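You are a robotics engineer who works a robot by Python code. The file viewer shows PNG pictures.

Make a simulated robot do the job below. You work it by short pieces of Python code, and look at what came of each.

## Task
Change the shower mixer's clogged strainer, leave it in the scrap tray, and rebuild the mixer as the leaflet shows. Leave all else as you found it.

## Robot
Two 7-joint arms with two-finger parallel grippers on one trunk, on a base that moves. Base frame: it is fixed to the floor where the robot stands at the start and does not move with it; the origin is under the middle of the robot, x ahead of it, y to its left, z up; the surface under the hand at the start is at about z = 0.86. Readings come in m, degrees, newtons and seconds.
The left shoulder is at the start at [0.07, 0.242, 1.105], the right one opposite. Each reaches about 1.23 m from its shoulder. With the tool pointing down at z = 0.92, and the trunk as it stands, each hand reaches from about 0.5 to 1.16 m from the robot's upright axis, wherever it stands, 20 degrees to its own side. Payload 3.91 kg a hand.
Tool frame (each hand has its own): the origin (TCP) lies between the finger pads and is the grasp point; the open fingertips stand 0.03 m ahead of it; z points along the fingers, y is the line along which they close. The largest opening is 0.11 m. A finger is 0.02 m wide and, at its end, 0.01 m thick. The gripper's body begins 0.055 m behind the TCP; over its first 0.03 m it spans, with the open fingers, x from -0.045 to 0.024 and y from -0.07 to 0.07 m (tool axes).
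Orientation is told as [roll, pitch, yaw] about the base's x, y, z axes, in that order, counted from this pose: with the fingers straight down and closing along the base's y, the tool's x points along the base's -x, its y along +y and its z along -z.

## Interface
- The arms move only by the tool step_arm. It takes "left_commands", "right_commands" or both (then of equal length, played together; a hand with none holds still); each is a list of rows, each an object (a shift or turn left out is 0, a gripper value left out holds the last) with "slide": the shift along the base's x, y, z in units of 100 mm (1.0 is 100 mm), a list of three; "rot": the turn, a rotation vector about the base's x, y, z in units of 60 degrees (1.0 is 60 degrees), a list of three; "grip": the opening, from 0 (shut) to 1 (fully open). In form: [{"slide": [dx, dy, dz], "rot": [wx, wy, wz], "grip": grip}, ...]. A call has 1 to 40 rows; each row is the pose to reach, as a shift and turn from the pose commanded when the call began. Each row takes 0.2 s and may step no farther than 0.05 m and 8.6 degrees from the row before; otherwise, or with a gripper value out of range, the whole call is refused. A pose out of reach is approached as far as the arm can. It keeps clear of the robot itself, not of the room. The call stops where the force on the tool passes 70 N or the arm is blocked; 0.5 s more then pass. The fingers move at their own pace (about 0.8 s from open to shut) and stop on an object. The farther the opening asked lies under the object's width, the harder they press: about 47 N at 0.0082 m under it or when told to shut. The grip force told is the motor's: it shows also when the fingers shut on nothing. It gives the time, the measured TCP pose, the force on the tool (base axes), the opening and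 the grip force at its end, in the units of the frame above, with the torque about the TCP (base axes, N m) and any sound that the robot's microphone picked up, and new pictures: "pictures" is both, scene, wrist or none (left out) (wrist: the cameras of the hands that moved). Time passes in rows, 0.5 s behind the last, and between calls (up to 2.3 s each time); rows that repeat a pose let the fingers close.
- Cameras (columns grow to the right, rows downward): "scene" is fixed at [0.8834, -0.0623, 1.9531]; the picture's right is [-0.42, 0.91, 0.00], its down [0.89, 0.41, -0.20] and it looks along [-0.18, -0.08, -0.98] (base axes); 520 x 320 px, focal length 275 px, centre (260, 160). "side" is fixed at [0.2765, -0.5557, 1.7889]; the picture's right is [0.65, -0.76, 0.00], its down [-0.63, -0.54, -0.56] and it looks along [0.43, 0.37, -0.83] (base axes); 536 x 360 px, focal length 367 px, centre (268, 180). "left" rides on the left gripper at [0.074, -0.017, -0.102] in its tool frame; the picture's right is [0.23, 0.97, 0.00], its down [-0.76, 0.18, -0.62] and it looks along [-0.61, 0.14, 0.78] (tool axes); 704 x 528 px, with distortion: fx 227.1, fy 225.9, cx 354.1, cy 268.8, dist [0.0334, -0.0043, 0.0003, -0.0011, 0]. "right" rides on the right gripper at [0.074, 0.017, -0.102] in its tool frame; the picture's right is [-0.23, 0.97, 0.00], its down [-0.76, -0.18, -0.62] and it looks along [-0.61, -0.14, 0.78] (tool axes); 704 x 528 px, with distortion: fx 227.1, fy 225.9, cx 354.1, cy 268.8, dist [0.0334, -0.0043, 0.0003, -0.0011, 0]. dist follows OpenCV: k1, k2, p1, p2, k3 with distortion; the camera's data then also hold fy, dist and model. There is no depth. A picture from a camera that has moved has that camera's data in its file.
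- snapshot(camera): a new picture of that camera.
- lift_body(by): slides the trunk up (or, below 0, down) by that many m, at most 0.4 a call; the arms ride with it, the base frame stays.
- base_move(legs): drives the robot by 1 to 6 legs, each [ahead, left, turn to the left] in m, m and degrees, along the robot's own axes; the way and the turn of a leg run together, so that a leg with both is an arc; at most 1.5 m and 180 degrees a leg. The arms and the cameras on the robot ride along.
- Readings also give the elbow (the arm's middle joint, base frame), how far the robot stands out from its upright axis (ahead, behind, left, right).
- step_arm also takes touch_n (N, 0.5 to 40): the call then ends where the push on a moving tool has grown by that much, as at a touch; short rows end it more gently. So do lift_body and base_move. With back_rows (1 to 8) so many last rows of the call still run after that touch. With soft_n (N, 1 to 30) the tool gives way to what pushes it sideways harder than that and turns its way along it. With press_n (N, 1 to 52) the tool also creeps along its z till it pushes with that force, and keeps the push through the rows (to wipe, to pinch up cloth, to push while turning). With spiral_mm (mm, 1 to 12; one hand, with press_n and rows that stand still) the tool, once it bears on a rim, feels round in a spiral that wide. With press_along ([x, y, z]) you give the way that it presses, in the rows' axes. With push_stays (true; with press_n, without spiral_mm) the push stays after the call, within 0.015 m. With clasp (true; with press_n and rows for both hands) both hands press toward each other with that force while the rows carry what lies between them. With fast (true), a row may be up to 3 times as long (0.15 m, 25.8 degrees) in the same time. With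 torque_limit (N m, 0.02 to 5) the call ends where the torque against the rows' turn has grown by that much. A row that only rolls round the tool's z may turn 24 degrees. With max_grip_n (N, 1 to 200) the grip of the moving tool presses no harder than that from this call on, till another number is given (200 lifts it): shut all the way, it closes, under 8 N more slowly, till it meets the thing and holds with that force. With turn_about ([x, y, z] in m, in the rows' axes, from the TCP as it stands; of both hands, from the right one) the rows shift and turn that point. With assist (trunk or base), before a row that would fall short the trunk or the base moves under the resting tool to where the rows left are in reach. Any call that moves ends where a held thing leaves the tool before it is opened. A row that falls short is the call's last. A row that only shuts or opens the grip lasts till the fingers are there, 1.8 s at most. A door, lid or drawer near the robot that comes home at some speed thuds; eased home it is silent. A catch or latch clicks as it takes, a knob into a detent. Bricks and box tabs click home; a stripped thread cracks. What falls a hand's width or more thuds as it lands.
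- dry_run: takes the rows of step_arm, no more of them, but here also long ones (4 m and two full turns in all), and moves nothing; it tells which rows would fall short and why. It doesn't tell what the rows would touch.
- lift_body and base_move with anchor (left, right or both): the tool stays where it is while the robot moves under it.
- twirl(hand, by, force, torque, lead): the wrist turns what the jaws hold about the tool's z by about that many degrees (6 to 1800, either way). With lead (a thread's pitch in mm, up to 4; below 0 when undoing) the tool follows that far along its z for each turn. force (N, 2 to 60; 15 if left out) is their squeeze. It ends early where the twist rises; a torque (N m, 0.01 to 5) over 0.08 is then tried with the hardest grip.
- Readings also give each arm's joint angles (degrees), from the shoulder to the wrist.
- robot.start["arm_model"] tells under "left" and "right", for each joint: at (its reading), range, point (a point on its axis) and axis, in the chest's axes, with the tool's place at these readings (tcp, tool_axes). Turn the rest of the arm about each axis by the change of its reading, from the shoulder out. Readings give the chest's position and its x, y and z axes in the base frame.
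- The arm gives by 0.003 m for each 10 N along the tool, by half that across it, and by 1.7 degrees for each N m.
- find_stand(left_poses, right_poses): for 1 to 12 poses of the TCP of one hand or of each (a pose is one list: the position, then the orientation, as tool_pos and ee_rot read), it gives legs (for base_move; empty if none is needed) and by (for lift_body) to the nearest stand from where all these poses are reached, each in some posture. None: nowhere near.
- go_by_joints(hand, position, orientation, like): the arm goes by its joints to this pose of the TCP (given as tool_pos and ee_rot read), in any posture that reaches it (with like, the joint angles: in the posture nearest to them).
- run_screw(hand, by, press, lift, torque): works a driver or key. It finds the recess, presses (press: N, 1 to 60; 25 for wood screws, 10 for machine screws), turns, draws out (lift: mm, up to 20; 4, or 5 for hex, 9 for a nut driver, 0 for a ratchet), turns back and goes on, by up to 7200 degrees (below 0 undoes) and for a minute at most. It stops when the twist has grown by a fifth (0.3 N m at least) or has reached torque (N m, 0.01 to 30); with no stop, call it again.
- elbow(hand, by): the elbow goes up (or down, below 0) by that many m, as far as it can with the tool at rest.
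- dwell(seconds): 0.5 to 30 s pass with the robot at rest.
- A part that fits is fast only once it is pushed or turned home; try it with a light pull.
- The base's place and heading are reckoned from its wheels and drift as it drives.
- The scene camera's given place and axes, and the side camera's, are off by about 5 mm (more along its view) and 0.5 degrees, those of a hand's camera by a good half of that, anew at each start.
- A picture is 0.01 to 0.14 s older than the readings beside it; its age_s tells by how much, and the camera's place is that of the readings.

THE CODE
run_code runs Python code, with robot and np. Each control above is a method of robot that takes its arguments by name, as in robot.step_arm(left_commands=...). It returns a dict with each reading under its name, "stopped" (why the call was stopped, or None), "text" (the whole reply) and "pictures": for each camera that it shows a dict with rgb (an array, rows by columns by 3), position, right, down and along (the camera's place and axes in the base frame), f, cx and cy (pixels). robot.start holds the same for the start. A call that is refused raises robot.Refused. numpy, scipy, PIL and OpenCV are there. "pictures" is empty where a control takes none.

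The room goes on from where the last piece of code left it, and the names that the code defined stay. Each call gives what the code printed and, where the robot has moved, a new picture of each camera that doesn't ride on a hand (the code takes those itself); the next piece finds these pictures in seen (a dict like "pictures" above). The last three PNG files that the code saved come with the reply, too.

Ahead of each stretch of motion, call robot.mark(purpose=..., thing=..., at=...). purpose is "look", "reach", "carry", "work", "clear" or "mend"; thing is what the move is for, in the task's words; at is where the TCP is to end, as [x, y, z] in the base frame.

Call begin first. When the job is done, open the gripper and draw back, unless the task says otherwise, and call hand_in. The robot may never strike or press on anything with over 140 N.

Request:
begin()

```text
The code runs in /workdir/runs/start0.
time_s: 0.0
left_tool_pos: [0.6343, 0.095, 1.1059]
left_ee_rot: [0.1, 0.1, 0.2]
left_contact_force: [0.6, 0.8, 0.5]
left_ft_torque: [0.04, 0.0, -0.03]
left_finger_gap: 0.11
left_finger_force: 0.1
left_joint angles: [90.0, 38.4, -66.7, 117.4, -79.3, 110.4, -99.0]
left_elbow: [0.5138, 0.5515, 1.1198]
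right_tool_pos: [0.6556, -0.5146, 1.0821]
right_ee_rot: [0.0, 0.1, 0.0]
right_contact_force: [-0.9, 0.4, 0.2]
right_ft_torque: [0.01, 0.0, 0.01]
right_finger_gap: 0.1098
right_finger_force: 0.1
right_joint angles: [70.3, 71.8, -46.3, 109.9, -87.6, 115.2, -143.8]
right_elbow: [0.2635, -0.7473, 1.0628]
trunk travel left (down, up): [-0.55, 0.39]
robot x, y, heading: [0.001, 0.0046, 0.1]
stands out: [0.723, 0.27, 0.64, 0.843]
chest position: [0.01, -0.0035, 1.1038]
chest axes: [[1.0, 0.0, -0.0086], [0.0, 1.0, 0.0024], [0.0086, -0.0024, 1.0]]
at 0 s; pictures: scene, side
```

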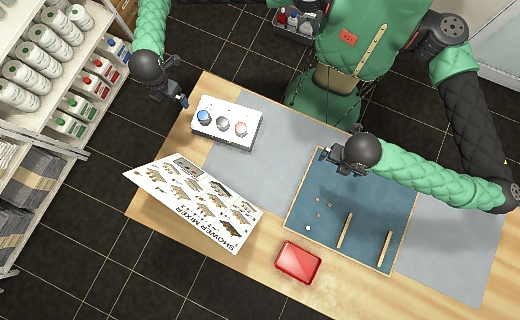

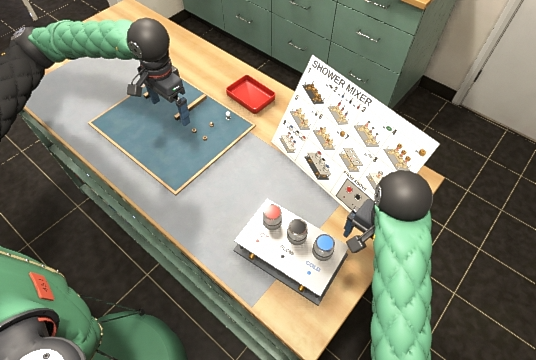

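```python
from PIL import Image
import cv2, json
print(robot.start.keys())
for k,v in robot.start.items():
    if k not in('pictures','text'): print(k, v)
def save(p, name, scale=1, crop=None):
    im = Image.fromarray(p['rgb'] if isinstance(p,dict) else p)
    if crop: im = im.crop(crop)
    if scale!=1: im = im.resize((int(im.width*scale), int(im.height*scale)), Image.LANCZOS)
    im.save(name)
P={}
for c in ['scene','side','left','right']:
    r = robot.snapshot(c)
    P[c]=r['pictures'][c]
    print(c, {k:v for k,v in P[c].items() if k!='rgb'})
save(P['side'],'a.png',4,(250,40,460,310))
save(P['left'],'b.png',1.5)
save(P['right'],'c.png',1.5)
```

```text
dict_keys(['stopped', 'text', 'time_s', 'left_tool_pos', 'left_ee_rot', 'left_contact_force', 'left_ft_torque', 'left_finger_gap', 'left_finger_force', 'left_joint angles', 'left_elbow', 'right_tool_pos', 'right_ee_rot', 'right_contact_force', 'right_ft_torque', 'right_finger_gap', 'right_finger_force', 'right_joint angles', 'right_elbow', 'trunk travel left (down, up)', 'robot x, y, heading', 'stands out', 'chest position', 'chest axes', 'pictures', 'arm_model'])
stopped None
time_s 0.0
left_tool_pos [0.6343, 0.095, 1.1059]
left_ee_rot [0.1, 0.1, 0.2]
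left_contact_force [0.6, 0.8, 0.5]
left_ft_torque [0.04, 0.0, -0.03]
left_finger_gap 0.11
left_finger_force 0.1
left_joint angles [90.0, 38.4, -66.7, 117.4, -79.3, 110.4, -99.0]
left_elbow [0.5138, 0.5515, 1.1198]
right_tool_pos [0.6556, -0.5146, 1.0821]
right_ee_rot [0.0, 0.1, 0.0]
right_contact_force [-0.9, 0.4, 0.2]
right_ft_torque [0.01, 0.0, 0.01]
right_finger_gap 0.1098
right_finger_force 0.1
right_joint angles [70.3, 71.8, -46.3, 109.9, -87.6, 115.2, -143.8]
right_elbow [0.2635, -0.7473, 1.0628]
trunk travel left (down, up) [-0.55, 0.39]
robot x, y, heading [0.001, 0.0046, 0.1]
stands out [0.723, 0.27, 0.64, 0.843]
chest position [0.01, -0.0035, 1.1038]
chest axes [[1.0, 0.0, -0.0086], [0.0, 1.0, 0.0024], [0.0086, -0.0024, 1.0]]
arm_model {'left': {'at': [89.99, 38.37, -66.7, 117.41, -79.25, 110.42, -99.05], 'range': [[-66.0, 170.0], [-23.0, 147.0], [-147.0, 147.0], [2.0, 144.0], [-164.0, 164.0], [-115.0, 115.0], [-172.0, 172.0]], 'point': [[0.0605, 0.1585, 0.0009], [0.0605, 0.2451, 0.0007], [0.1877, 0.3458, 0.0015], [0.5055, 0.5542, 0.0184], [0.5638, 0.4147, 0.082], [0.6121, 0.101, 0.2024], [0.6129, 0.1008, 0.1474]], 'axis': [[0.0, -1.0, 0.0024], [-0.0084, 0.0024, 1.0], [-0.784, -0.6208, -0.0051], [0.2532, -0.3122, -0.9156], [-0.1422, 0.9242, -0.3545], [0.9873, 0.1579, 0.0155], [-0.0162, 0.0035, 0.9999]], 'slides': [False, False, False, False, False, False, False], 'tcp': [0.6151, 0.1003, 0.0124], 'tool_axes': [[-0.9999, -0.0007, -0.0162], [-0.0006, 1.0, -0.0035], [0.0162, -0.0035, -0.9999]]}, 'right': {'at': [70.3, 71.84, -46.29, 109.93, -87.57, 115.18, -143.77], 'range': [[-66.0, 170.0], [-23.0, 147.0], [-147.0, 147.0], [2.0, 144.0], [-164.0, 164.0], [-115.0, 115.0], [-172.0, 172.0]], 'point': [[0.0605, -0.1532, 0.0016], [0.0605, -0.2399, 0.0018], [0.1082, -0.3941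, -0.0144], [0.2522, -0.7455, -0.0366], [0.389, -0.69, 0.0348], [0.6345, -0.5078, 0.1823], [0.6354, -0.5081, 0.1273]], 'axis': [[0.0, -1.0, 0.0024], [-0.329, -0.0022, -0.9443], [0.2943, -0.9505, -0.1002], [-0.3823, -0.2132, 0.8991], [0.7231, 0.5368, 0.4347], [-0.591, 0.8066, -0.0129], [0.0159, -0.0043, -0.9999]], 'slides': [False, False, False, False, False, False, False], 'tcp': [0.6375, -0.5086, -0.0076], 'tool_axes': [[-0.9999, -0.0001, -0.0159], [0.0, 1.0, -0.0043], [0.0159, -0.0043, -0.9999]]}}
Traceback (most recent call last):
  File "code1", line 14, in <module>
    r = robot.snapshot(c)
TypeError: Robot.__getattr__.<locals>.call() takes 0 positional arguments but 1 was given
at 0 s; pictures: none, as the robot has not moved
```

```python
P={}
for c in ['scene','side','left','right']:
    r = robot.snapshot(camera=c)
    P[c]=r['pictures'][c]
    print(c, {k:v for k,v in P[c].items() if k!='rgb'})
save(P['side'],'a.png',4,(250,40,460,310))
save(P['left'],'b.png',1.5)
save(P['right'],'c.png',1.5)
```

```text
scene {'position': array([ 0.8834, -0.0623,  1.9531]), 'right': array([-0.4209,  0.9071,  0.    ]), 'down': array([ 0.8886,  0.4123, -0.2008]), 'along': array([-0.1821, -0.0845, -0.9796]), 'f': 275.2, 'cx': 260.0, 'cy': 160.0, 'age_s': 0.033}
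side {'position': array([ 0.2765, -0.5557,  1.7889]), 'right': array([ 0.6512, -0.7589,  0.    ]), 'down': array([-0.6279, -0.5388, -0.5616]), 'along': array([ 0.4262,  0.3657, -0.8274]), 'f': 366.6, 'cx': 268.0, 'cy': 180.0, 'age_s': 0.045}
left {'position': array([0.5605, 0.077 , 1.2074]), 'right': array([-2.277e-01,  9.737e-01,  6.000e-04]), 'down': array([0.7622, 0.1779, 0.6224]), 'along': array([ 0.606 ,  0.1422, -0.7826]), 'f': 227.1, 'cx': 354.1, 'cy': 268.8, 'fy': 225.9, 'dist': array([ 0.0334, -0.0043,  0.0003, -0.0011,  0.    ]), 'model': 'radial', 'age_s': 0.04}
right {'position': array([ 0.5825, -0.4981,  1.1848]), 'right': array([ 2.298e-01,  9.733e-01, -6.000e-04]), 'down': array([ 0.7623, -0.1797,  0.6219]), 'along': array([ 0.6052, -0.1434, -0.7832]), 'f': 227.1, 'cx': 354.1, 'cy': 268.8, 'fy': 225.9, 'dist': array([ 0.0334, -0.0043,  0.0003, -0.0011,  0.    ]), 'model': 'radial', 'age_s': 0.028}
at 0 s; pictures: a.png, b.png, c.png
```

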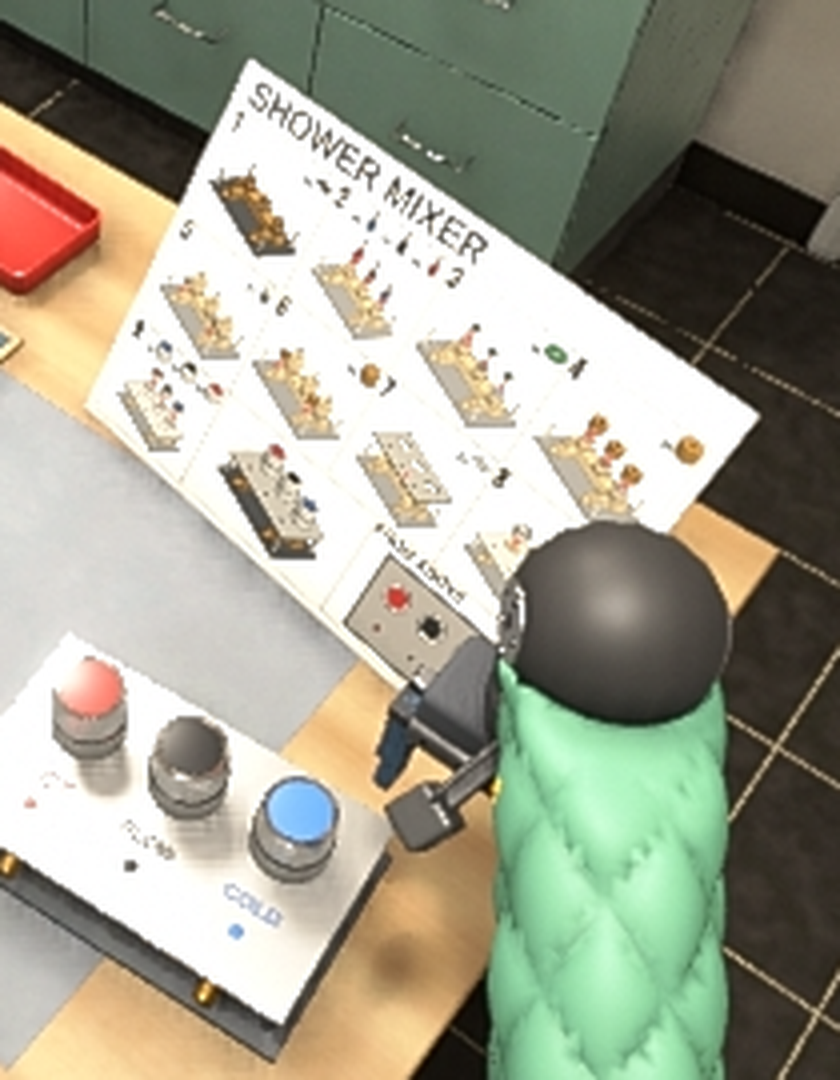

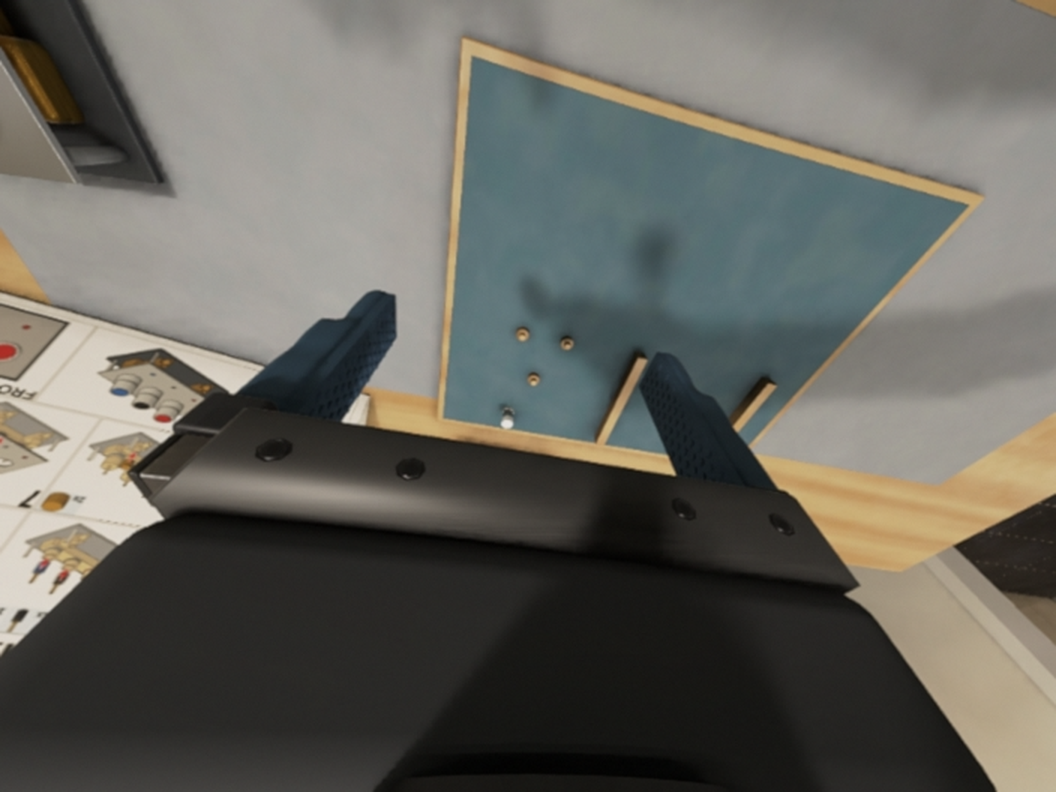

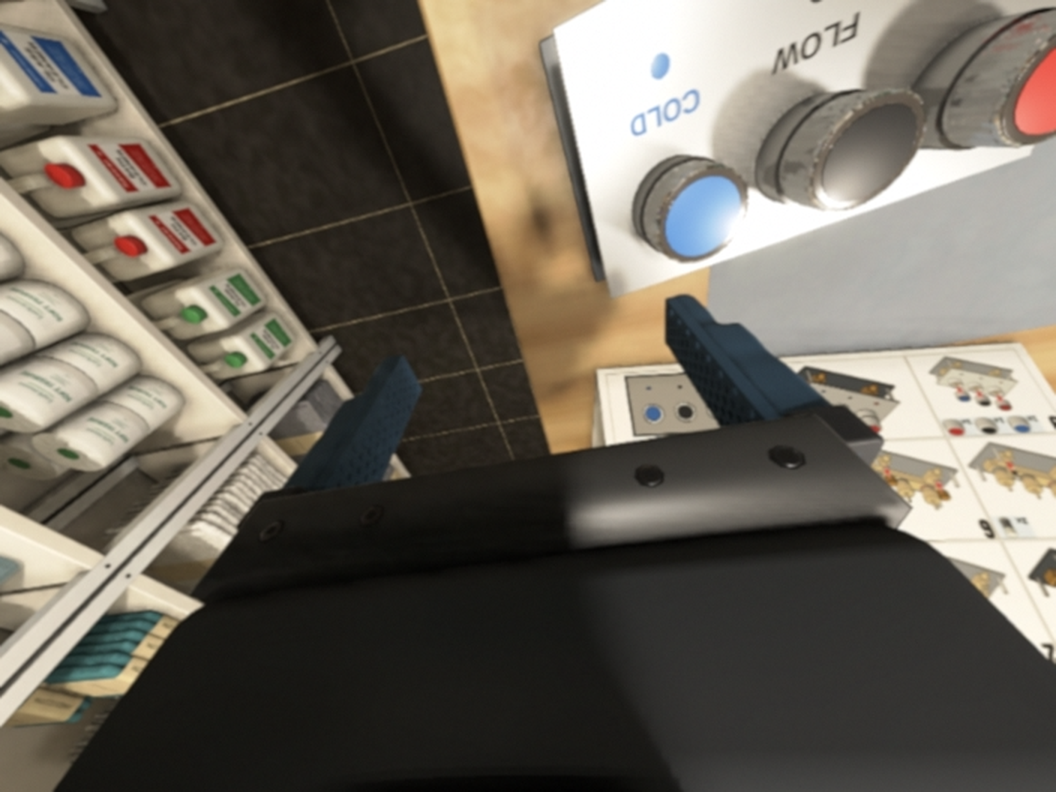

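```python
def avg(c,n=8):
    ps=[robot.snapshot(camera=c)['pictures'][c] for i in range(n)]
    p=dict(ps[-1]); p['rgb']=np.clip(np.mean([q['rgb'].astype(float) for q in ps],0)+.5,0,255).astype(np.uint8)
    return p
A={c:avg(c) for c in ['scene','side','left','right']}
save(A['scene'],'a.png',6,(110,80,290,270))
save(A['scene'],'b.png',6,(265,130,435,300))
save(A['side'],'c.png',6,(80,60,290,200))
```

```text
at 0 s; pictures: a.png, b.png, c.png
```

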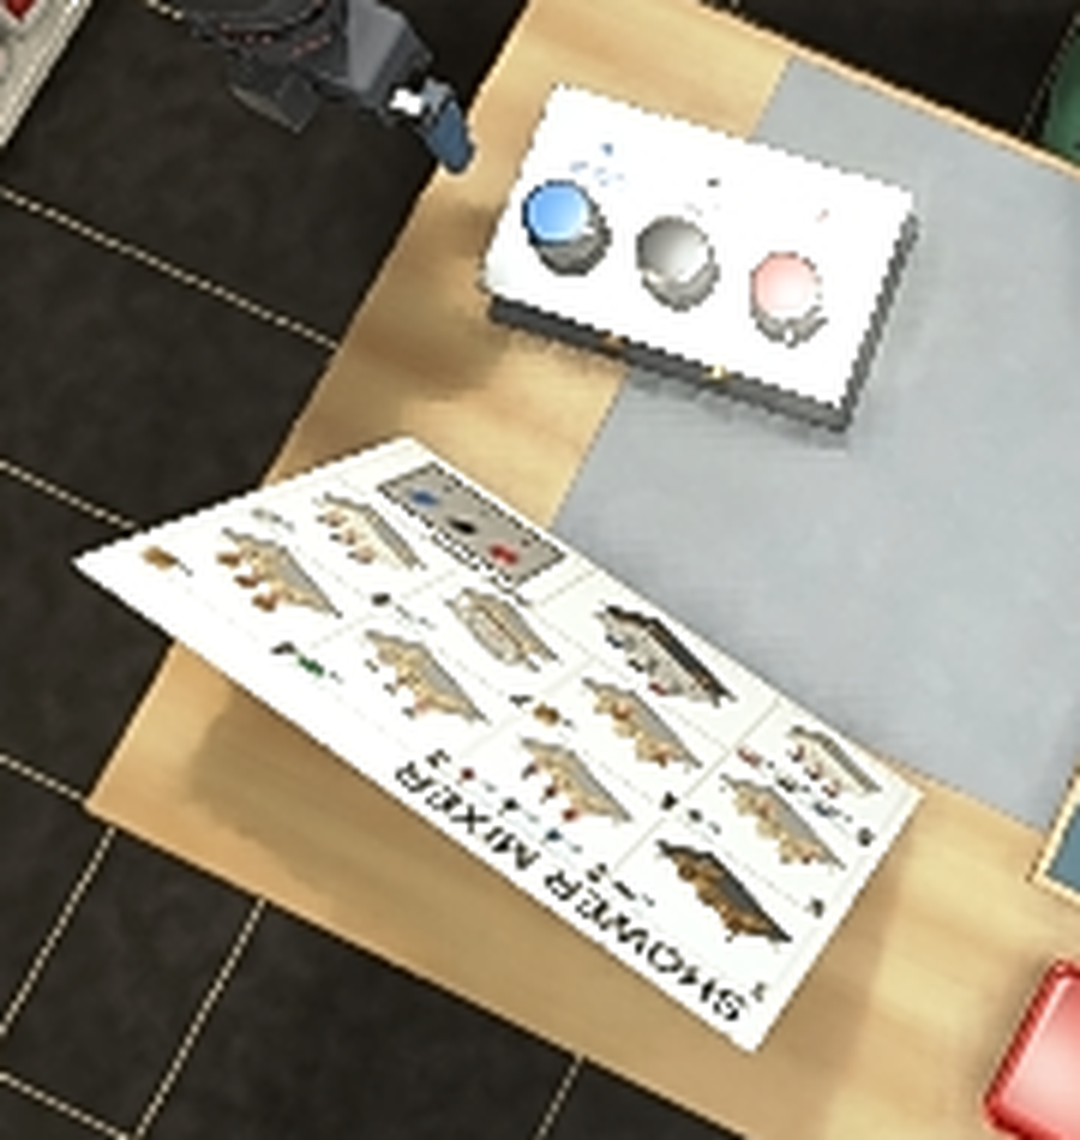

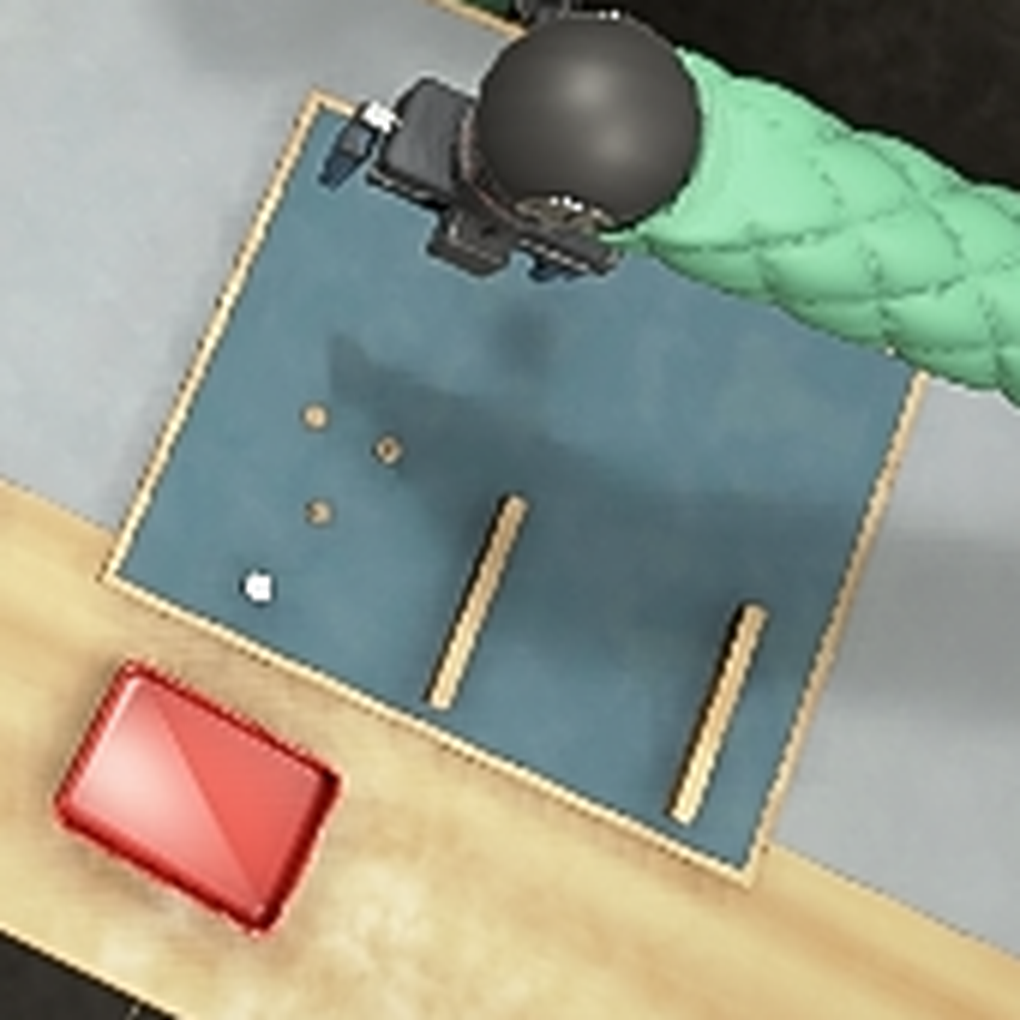

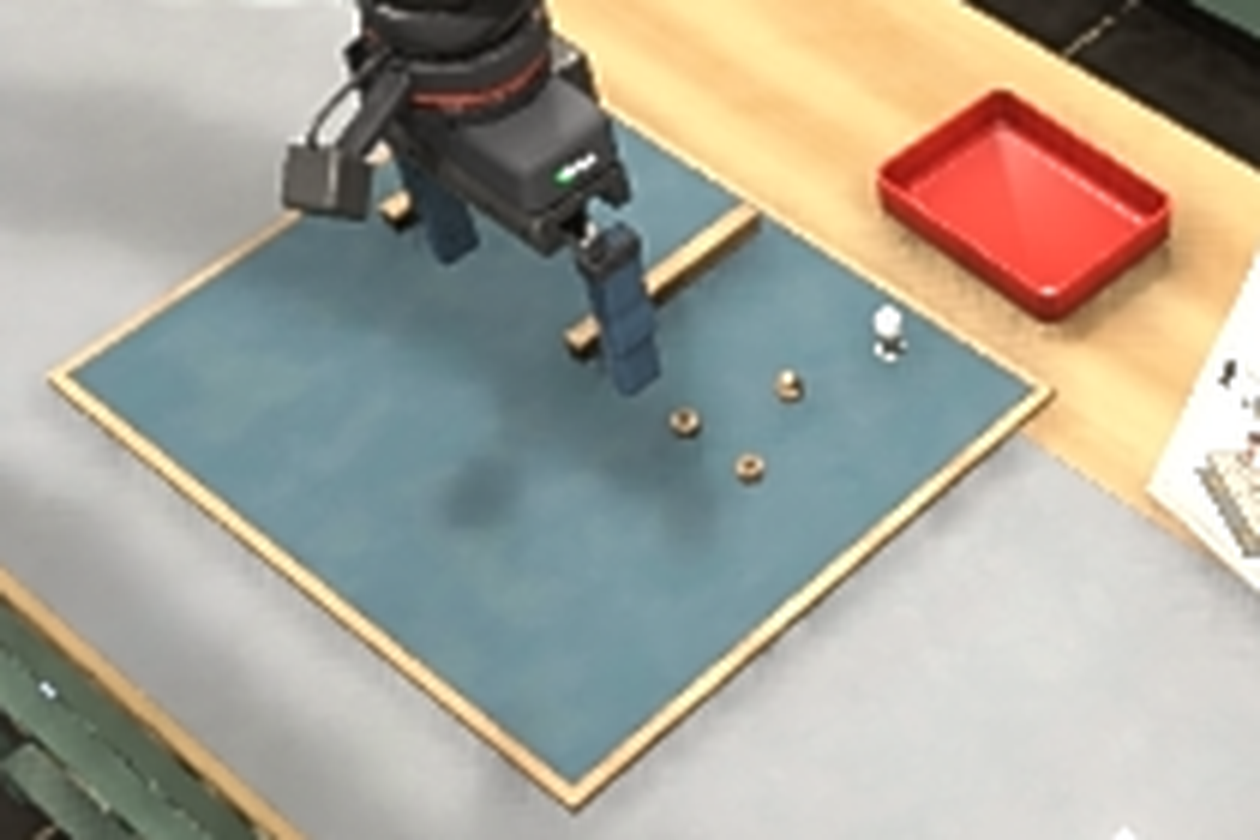

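```python
from scipy.spatial.transform import Rotation as Rot
def camR(p): return np.array([p['right'],p['down'],p['along']],float)
def K(p): return np.array([[p['f'],0,p['cx']],[0,p.get('fy',p['f']),p['cy']],[0,0,1.]])
def ray(p,u,v):
    d=p.get('dist',None)
    if d is not None:
        q=cv2.undistortPointsIter(np.array([[[u,v]]],float),K(p),np.array(d,float),None,None,(3,50,1e-9))[0,0]
    else: q=((u-p['cx'])/p['f'],(v-p['cy'])/p['f'])
    r=camR(p).T@np.array([q[0],q[1],1.]); return r/np.linalg.norm(r)
def onz(p,u,v,z):
    r=ray(p,u,v); o=np.array(p['position']); return o+r*(z-o[2])/r[2]
def proj(p,X):
    X=np.asarray(X,float); sh=X.shape[:-1]
    c=(X.reshape(-1,3)-np.array(p['position']))@camR(p).T
    x=c[:,0]/c[:,2]; y=c[:,1]/c[:,2]
    d=p.get('dist',None)
    if d is not None:
        r2=x*x+y*y; k=1+d[0]*r2+d[1]*r2*r2+d[4]*r2**3
        x,y=x*k+2*d[2]*x*y+d[3]*(r2+2*x*x), y*k+d[2]*(r2+2*y*y)+2*d[3]*x*y
    return np.stack([x*p['f']+p['cx'],y*p.get('fy',p['f'])+p['cy']],-1).reshape(*sh,2)
def tri(obs):
    M=np.zeros((3,3));b=np.zeros(3)
    for p,u,v in obs:
        r=ray(p,u,v);Q=np.eye(3)-np.outer(r,r);M+=Q;b+=Q@np.array(p['position'])
    X=np.linalg.solve(M,b)
    return X,[np.round(proj(p,X)-[u,v],1) for p,u,v in obs]
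def rect(p,o,ex,ey,w,h,res):
    i,j=np.meshgrid(np.arange(int(w/res)),np.arange(int(h/res)))
    X=np.array(o)+i[...,None]*res*np.array(ex)+j[...,None]*res*np.array(ey)
    uv=proj(p,X).astype(np.float32)
    return cv2.remap(p['rgb'],uv[...,0],uv[...,1],cv2.INTER_CUBIC)
def top(p,z,x0,x1,y0,y1,res=0.0005,grid=0.02):
    im=rect(p,[x1,y1,z],[0,-1,0],[-1,0,0],y1-y0,x1-x0,res).copy()
    if grid:
        for x in np.arange(np.ceil(x0/grid)*grid,x1,grid):
            j=int(round((x1-x)/res)); cv2.line(im,(0,j),(10,j),(255,255,0),1); cv2.putText(im,'%.3f'%x,(12,j+4),0,0.4,(255,255,0),1)
        for y in np.arange(np.ceil(y0/grid)*grid,y1,grid):
            i=int(round((y1-y)/res)); cv2.line(im,(i,0),(i,10),(255,255,0),1); cv2.putText(im,'%.2f'%y,(i-18,22),0,0.35,(255,255,0),1)
    return im
np.set_printoptions(precision=4,suppress=True)
S,D,L,R_=A['scene'],A['side'],A['left'],A['right']
def s6(u,v,o): return (o[0]+(u+.5)/6-.5,o[1]+(v+.5)/6-.5)
def d4(u,v): return (250+(u+.5)/4-.5,40+(v+.5)/4-.5)
def h15(u,v): return ((u+.5)/1.5-.5,(v+.5)/1.5-.5)
o1=(110,80);o2=(265,130);o3=(80,60)
pts={
'leaf TL':[(S,*s6(752,1050,o1)),(D,*d4(250,58))],
'leaf TR':[(S,*s6(73,562,o1)),(D,*d4(760,415))],
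'leaf BL':[(S,*s6(922,795,o1)),(D,*d4(86,408))],
'blue':[(S,*s6(556,212,o1)),(D,*d4(301,810)),(R_,*h15(703,216))],
'grey':[(S,*s6(671,250,o1)),(D,*d4(191,742)),(R_,*h15(868,150))],
'red':[(S,*s6(785,287,o1)),(D,*d4(90,686))],
'plate far right':[(S,*s6(482,285,o1)),(D,*d4(392,822)),(R_,*h15(613,295))],
'plate near right':[(S,*s6(560,83,o1)),(D,*d4(281,1025)),(R_,*h15(555,27))],
'plate far left':[(S,*s6(843,405,o1)),(D,*d4(70,633)),(R_,*h15(1031,153)),(L,*h15(78,182))],
'new str':[(S,*s6(258,586,o2)),(D,*s6(887,320,o3)),(L,*h15(507,422))],
'st1':[(S,*s6(315,415,o2)),(D,*s6(749,466,o3)),(L,*h15(523,334))],
'st2':[(S,*s6(388,449,o2)),(D,*s6(684,420,o3)),(L,*h15(567,343))],
'st3':[(S,*s6(319,512,o2)),(D,*s6(789,383,o3)),(L,*h15(534,380))],
'mat nr':[(S,*s6(313,91,o2)),(D,*s6(577,806,o3)),(L,*h15(463,39))],
'mat fr':[(S,*s6(102,579,o2)),(D,*s6(1053,390,o3)),(L,*h15(438,420))],
'mat nl':[(D,*s6(48,375,o3)),(L,*h15(984,198))],
'rail1 near':[(S,*s6(516,497,o2)),(D,*s6(575,338,o3)),(L,*h15(641,356))],
'rail2 near':[(S,*s6(756,607,o2)),(D,*s6(390,210,o3)),(L,*h15(772,382))],
'rail1 far':[(S,*s6(440,707,o2)),(D,*s6(752,208,o3))],
'tray c1':[(S,*s6(133,662,o2)),(D,*s6(1048,295,o3))],
'tray c2':[(S,*s6(343,778,o2)),(D,*s6(880,178,o3))],
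'tray c3':[(S,*s6(262,935,o2)),(D,*s6(1002,90,o3))],
'tray c4':[(S,*s6(54,805,o2)),(D,*s6(1170,205,o3))],
}
T={}
for k,o in pts.items():
    X,e=tri(o);T[k]=X;print(k,X,e)
ex=T['leaf TR']-T['leaf TL'];W=np.linalg.norm(ex);ex/=W
ey=T['leaf BL']-T['leaf TL'];H=np.linalg.norm(ey);ey/=H
print(W,H,ex,ey,ex@ey)
save(rect(D,T['leaf TL'],ex,ey,W,H,0.0004),'a.png')
save(rect(S,T['leaf TL'],ex,ey,W,H,0.0004),'b.png')
```

```text
leaf TL [ 1.0104 -0.0843  1.1404] [array([-1. ,  0.3]), array([-1. ,  0.1])]
leaf TR [ 0.9456 -0.4977  1.1344] [array([-1.8,  0.1]), array([-2.3,  0.4])]
leaf BL [ 0.8652 -0.0601  0.8765] [array([-0.7,  0.2]), array([-0.9, -0. ])]
blue [ 0.6398 -0.417   0.9815] [array([-1.1,  0.1]), array([-1.7,  1.1]), array([2.1, 2.6])]
grey [ 0.6319 -0.3409  0.9791] [array([-0.9,  0.4]), array([-1.5,  2.1]), array([5.1, 4.3])]
red [ 0.6244 -0.266   0.9829] [array([-1. ,  0.2]), array([-1.4, -0. ])]
plate far right [ 0.6925 -0.4572  0.9311] [array([-1.4,  0.2]), array([-1.7,  1.4]), array([2.9, 1.2])]
plate near right [ 0.5466 -0.4767  0.9294] [array([-1.5,  0.3]), array([-2.2,  0.1]), array([ 1. , -1.9])]
plate far left [ 0.6656 -0.2108  0.9266] [array([-1.3,  0.3]), array([-2.2,  1.8]), array([ 4.6, -0.4]), array([2.3, 5. ])]
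new str [0.8451 0.1142 0.8972] [array([-0.3, -0. ]), array([-0.7,  2.1]), array([0.7, 4. ])]
st1 [0.7297 0.1081 0.883 ] [array([-0.3, -0.2]), array([-0.9,  1.5]), array([0.2, 4.1])]
st2 [0.7297 0.158  0.883 ] [array([-0.4, -0.4]), array([-0.6,  1.6]), array([1. , 4.3])]
st3 [0.7855 0.1339 0.8825] [array([-0.3, -0.2]), array([-0.8,  1.8]), array([0.5, 4. ])]
mat nr [0.53   0.0237 0.8762] [array([-0.6, -0.2]), array([-1.4,  0.1]), array([-0. ,  4.4])]
mat fr [0.8828 0.0265 0.8725] [array([-0.4,  0.2]), array([-1.1,  1.8]), array([0.1, 3.2])]
mat nl [0.525  0.4405 0.8892] [array([1.1, 1.3]), array([5.8, 1.2])]
rail1 near [0.7251 0.2403 0.8912] [array([-0.6, -0.4]), array([-0.8,  2.3]), array([1.5, 5.8])]
rail2 near [0.7254 0.4037 0.8861] [array([-0.4,  0. ]), array([-0.5,  2.4]), array([1.8, 5. ])]
rail1 far [0.8655 0.2427 0.898 ] [array([-0.6,  0.2]), array([-0.6, -0.1])]
tray c1 [0.9203 0.0606 0.9043] [array([-0.6,  0.2]), array([-0.7, -0. ])]
tray c2 [0.9295 0.2028 0.9007] [array([-0.9,  0.3]), array([-1. , -0.1])]
tray c3 [1.0295 0.1935 0.9067] [array([-0.2,  0.1]), array([-0.2, -0. ])]
tray c4 [1.0151 0.0506 0.9107] [array([-0.5,  0.1]), array([-0.5, -0. ])]
0.41852004659389247 0.30214171946358104 [-0.155  -0.9878 -0.0143] [-0.4806  0.0801 -0.8733] 0.007834311224112404
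at 0 s; pictures: a.png, b.png
```

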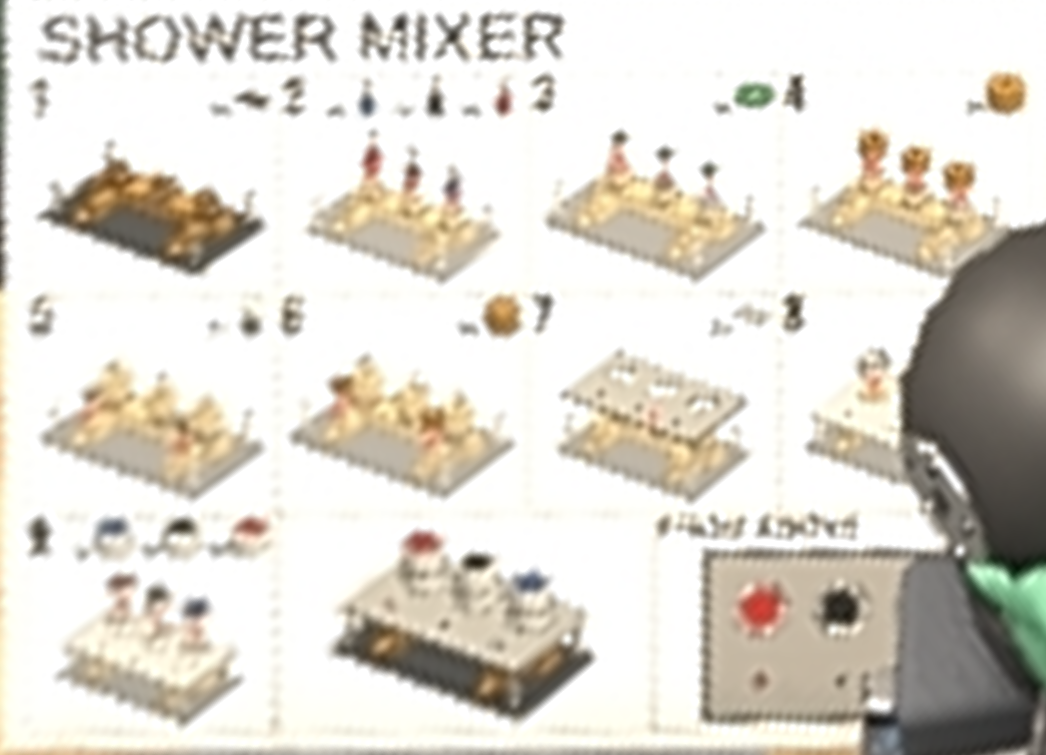

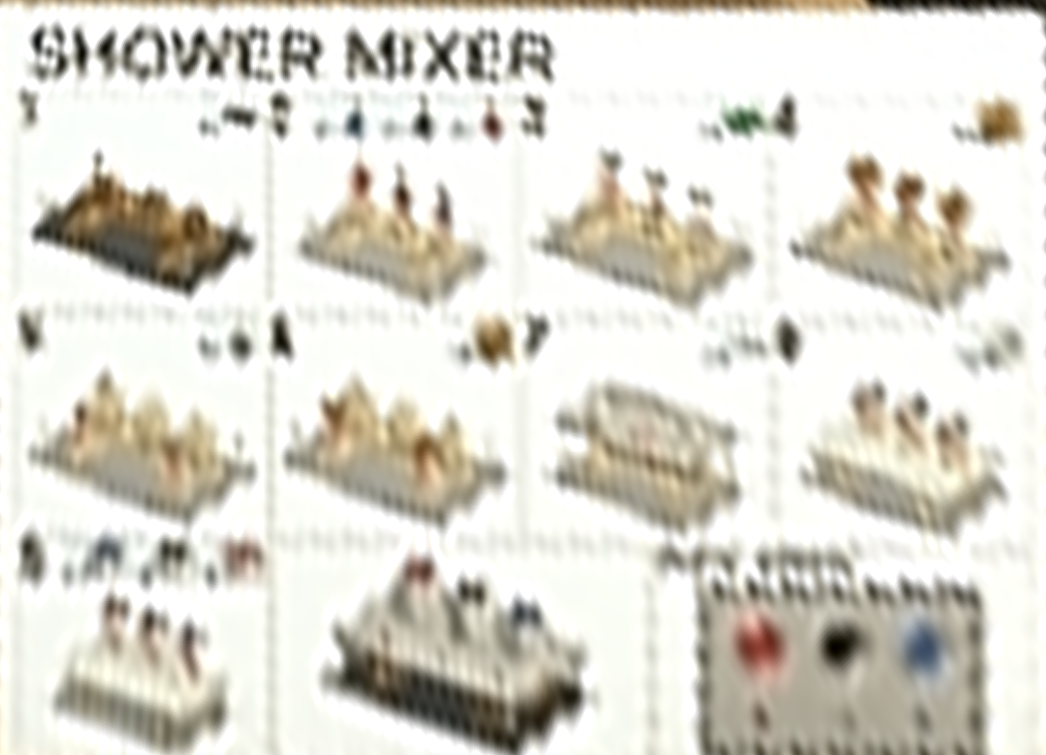

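```python
save(R_,'a.png',4,(350,0,704,230))
save(R_,'b.png',4,(390,220,704,470))
save(L,'c.png',5,(0,0,150,150))
```

```text
at 0 s; pictures: a.png, b.png, c.png
```

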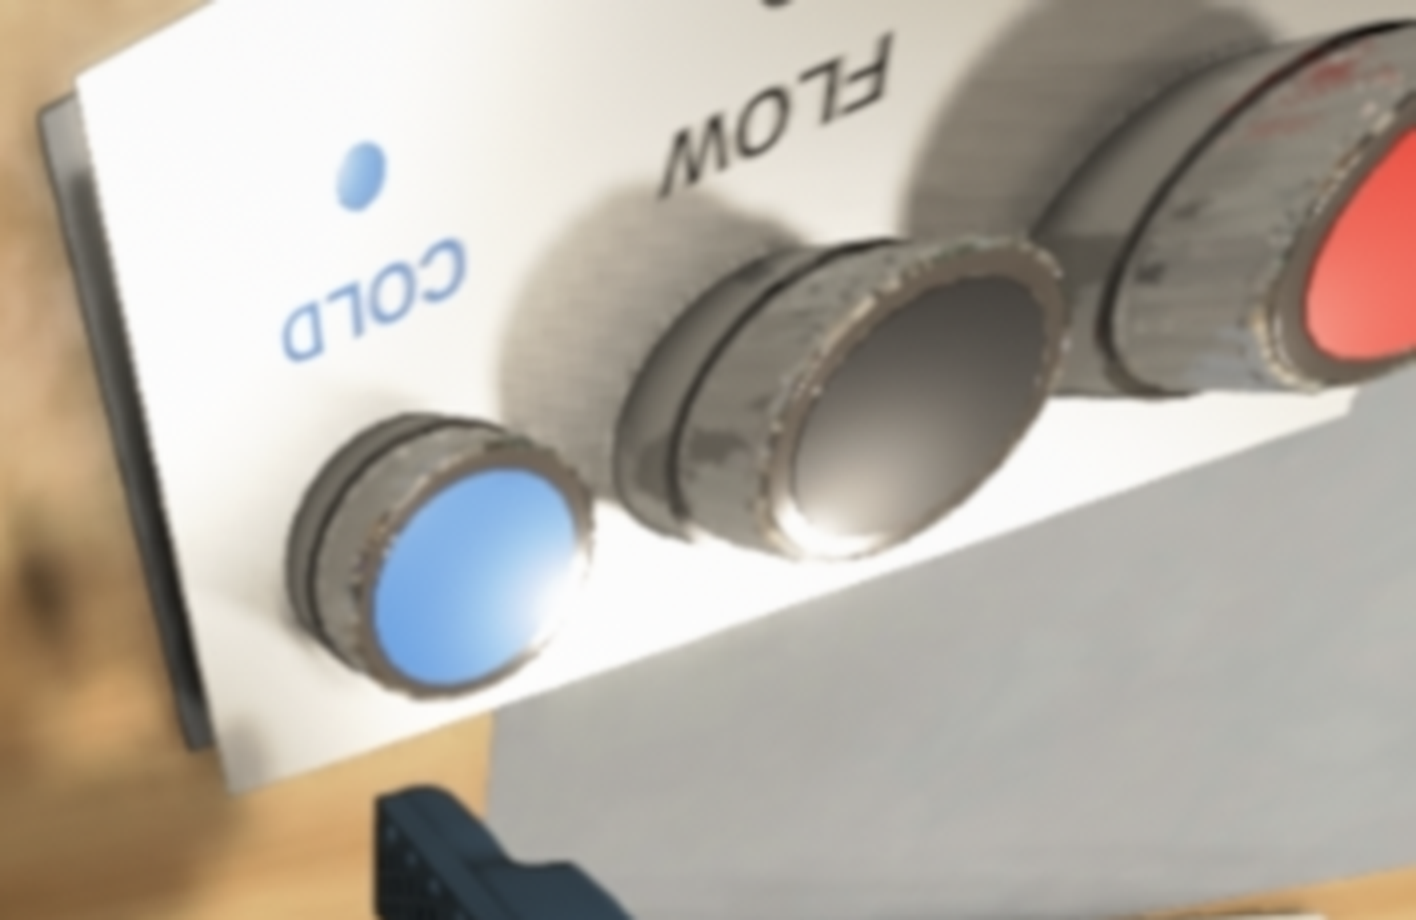

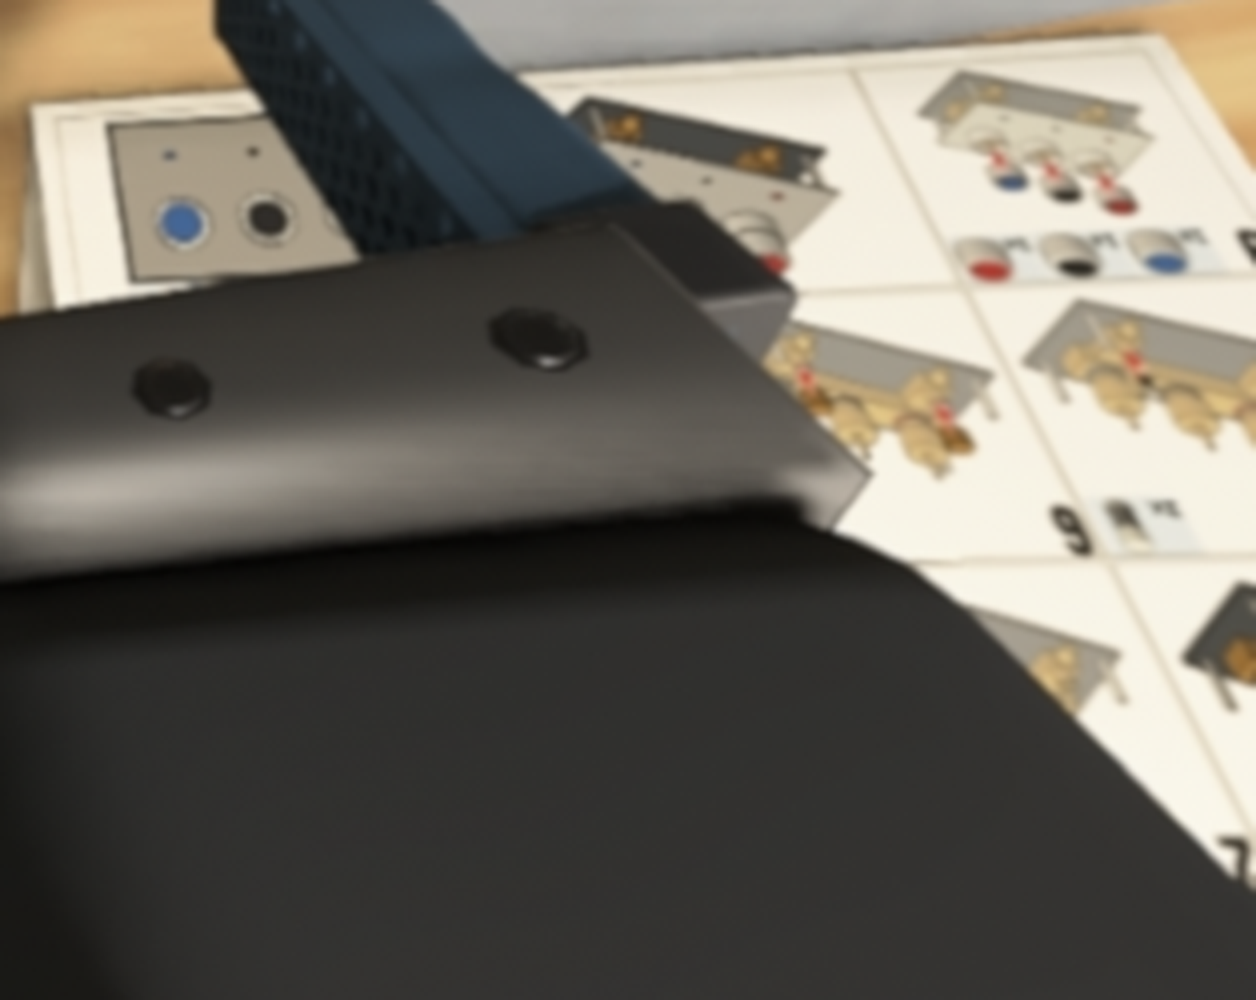

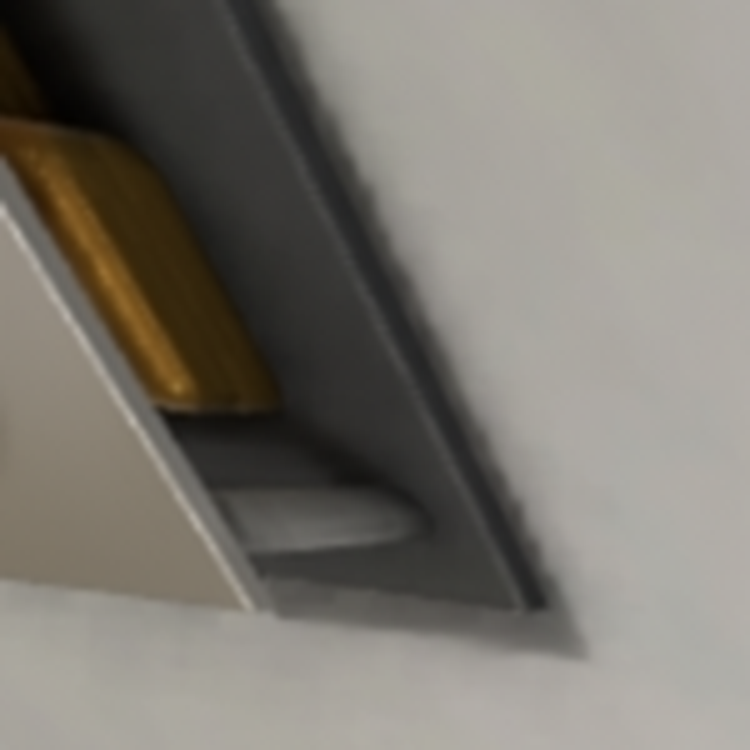

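```python
save(L,'a.png',10,(315,205,405,300))
save(D,'b.png',8,(225,190,360,315))
save(L,'c.png',5,(0,190,200,430))
```

```text
at 0 s; pictures: a.png, b.png, c.png
```

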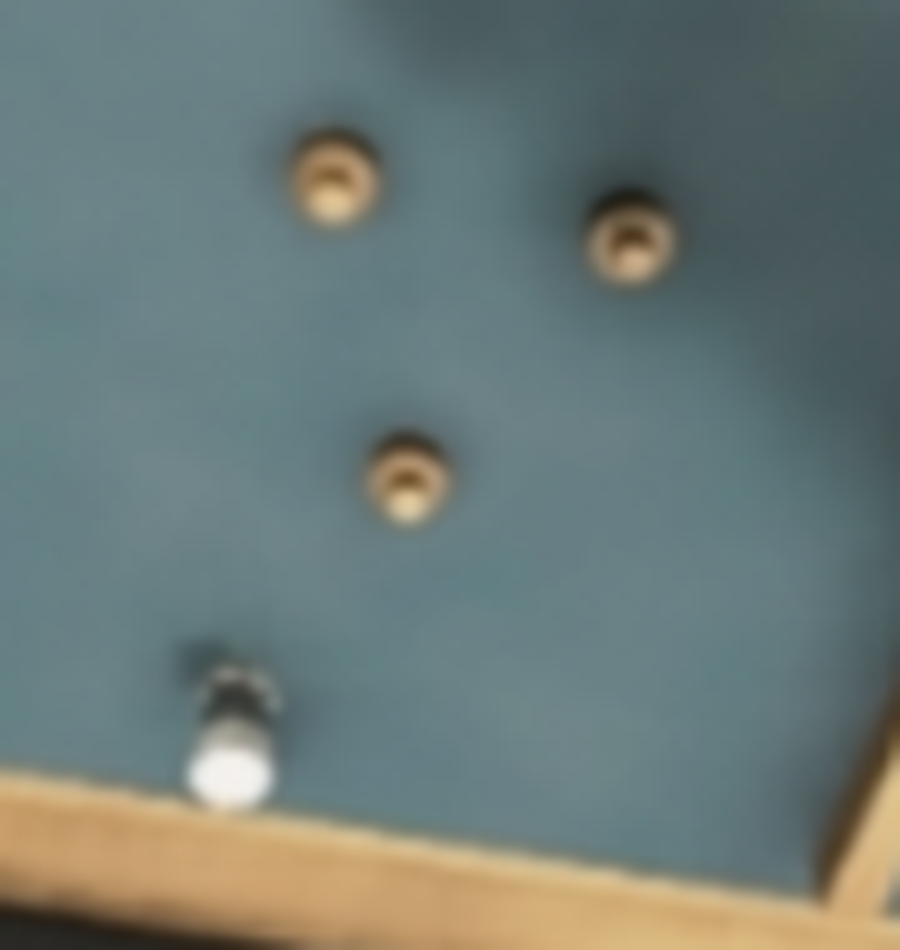

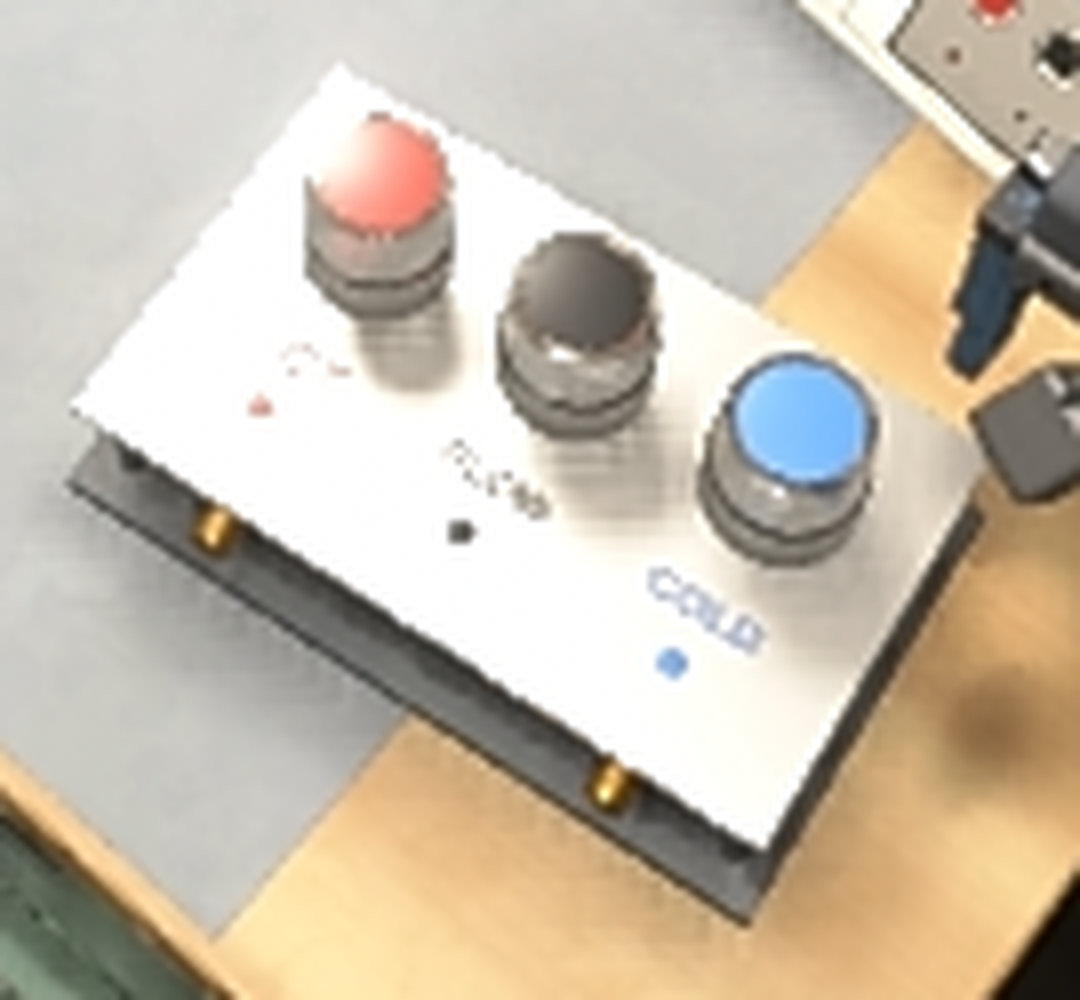

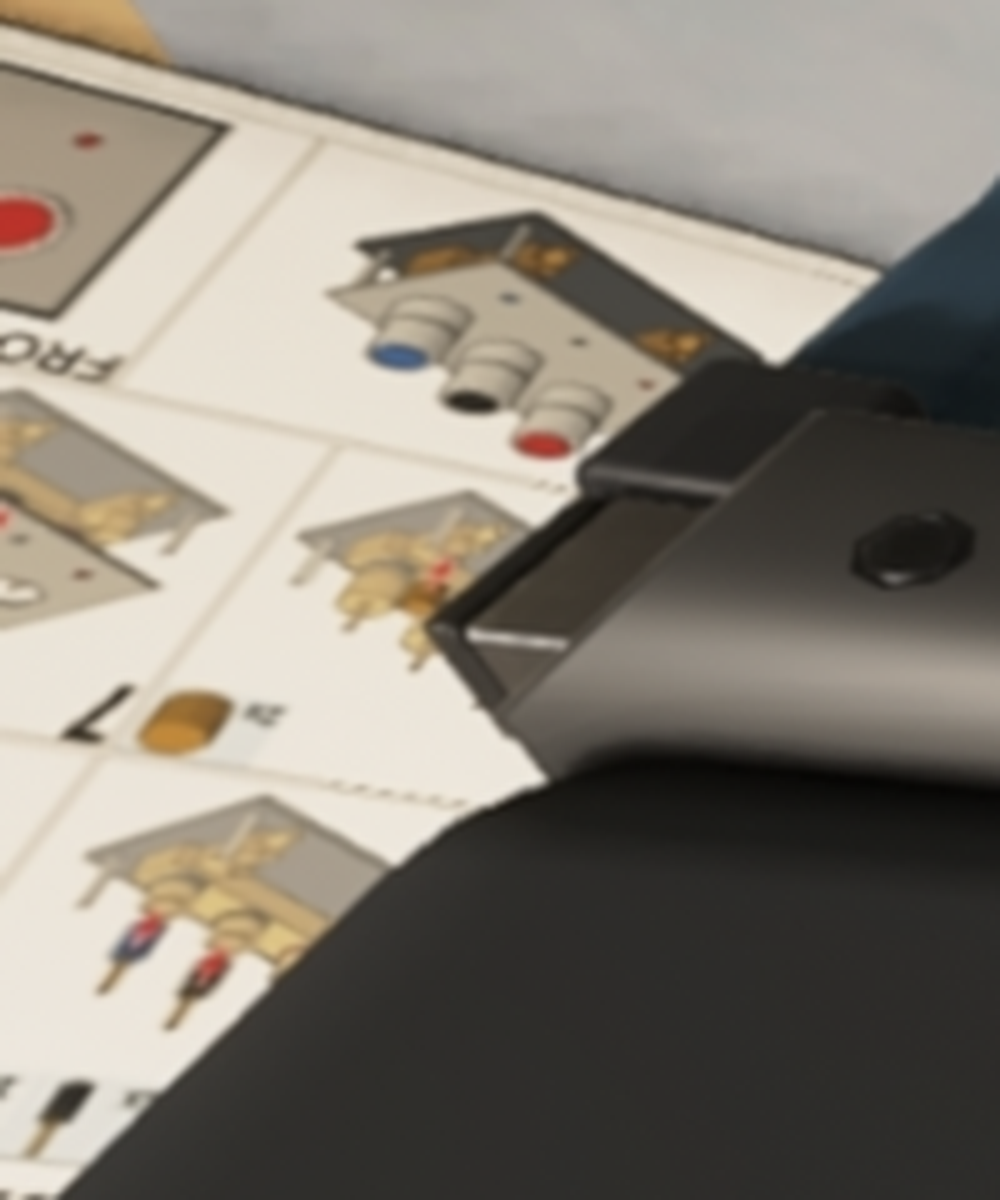

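```python
R0=np.diag([-1.,1,-1])
def Rof(e): return Rot.from_euler('xyz',e,degrees=True)
ST=dict(robot.start)
def pose(h): return np.array(ST[h+'_tool_pos'],float), np.array(ST[h+'_ee_rot'],float)
def dry(h,wps):
    p0,e0=pose(h)
    rows=[{'slide':((np.array(p)-p0)*10).tolist(),'rot':((Rof(e)*Rof(e0).inv()).as_rotvec(degrees=True)/60).tolist()} for p,e in wps]
    r=robot.dry_run(**{h+'_commands':rows}); return r
for h,yaw in [('right',-97),('right',-7),('left',83),('left',-97),('left',-7)]:
    r=dry(h,[([0.638,-0.417,1.06],[0,0,yaw]),([0.638,-0.417,0.96],[0,0,yaw]),([0.57,-0.41,0.93],[0,0,yaw]),([0.62,-0.26,1.06],[0,0,yaw]),([0.58,0.08,1.0],[0,0,yaw]),([0.58,0.08,0.9],[0,0,yaw]),([0.845,0.114,0.91],[0,0,yaw]),([0.97,0.125,0.92],[0,0,yaw]),([0.83,0.32,0.92],[0,0,yaw])])
    print(h,yaw,r['text'])
```

```text
right -97 right hand would fall short: row 5, 6, 7, 8, 9 (row 5: the arm would meet the other arm; short by 0.085 m and 0.0 degrees; another posture of the arm reaches the last pose; with assist the robot looks for a place from which the rows are in reach)
right -7 right hand would fall short: row 5, 6, 7, 8, 9 (row 5: the arm would meet the other arm; short by 0.078 m and 0.0 degrees; another posture of the arm reaches the last pose; with assist the robot looks for a place from which the rows are in reach)
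left 83 left hand would fall short: row 2, 3 (row 2: the arm would meet the other arm; short by 0.08 m and 0.0 degrees; another posture of the arm reaches the last pose; with assist the robot looks for a place from which the rows are in reach)
left -97 left hand would fall short: row 1, 2, 3, 4, 5, 6, 7, 8, 9 (row 1: joint 7 at its end (1 is at the shoulder); short by 0.076 m and 14.0 degrees; another posture of the arm reaches the last pose; with assist the robot looks for a place from which the rows are in reach)
left -7 left hand would fall short: row 2, 3 (row 2: the arm would meet the other arm; short by 0.077 m and 0.0 degrees; another posture of the arm reaches the last pose; with assist the robot looks for a place from which the rows are in reach)
at 0 s; pictures: scene, side
```

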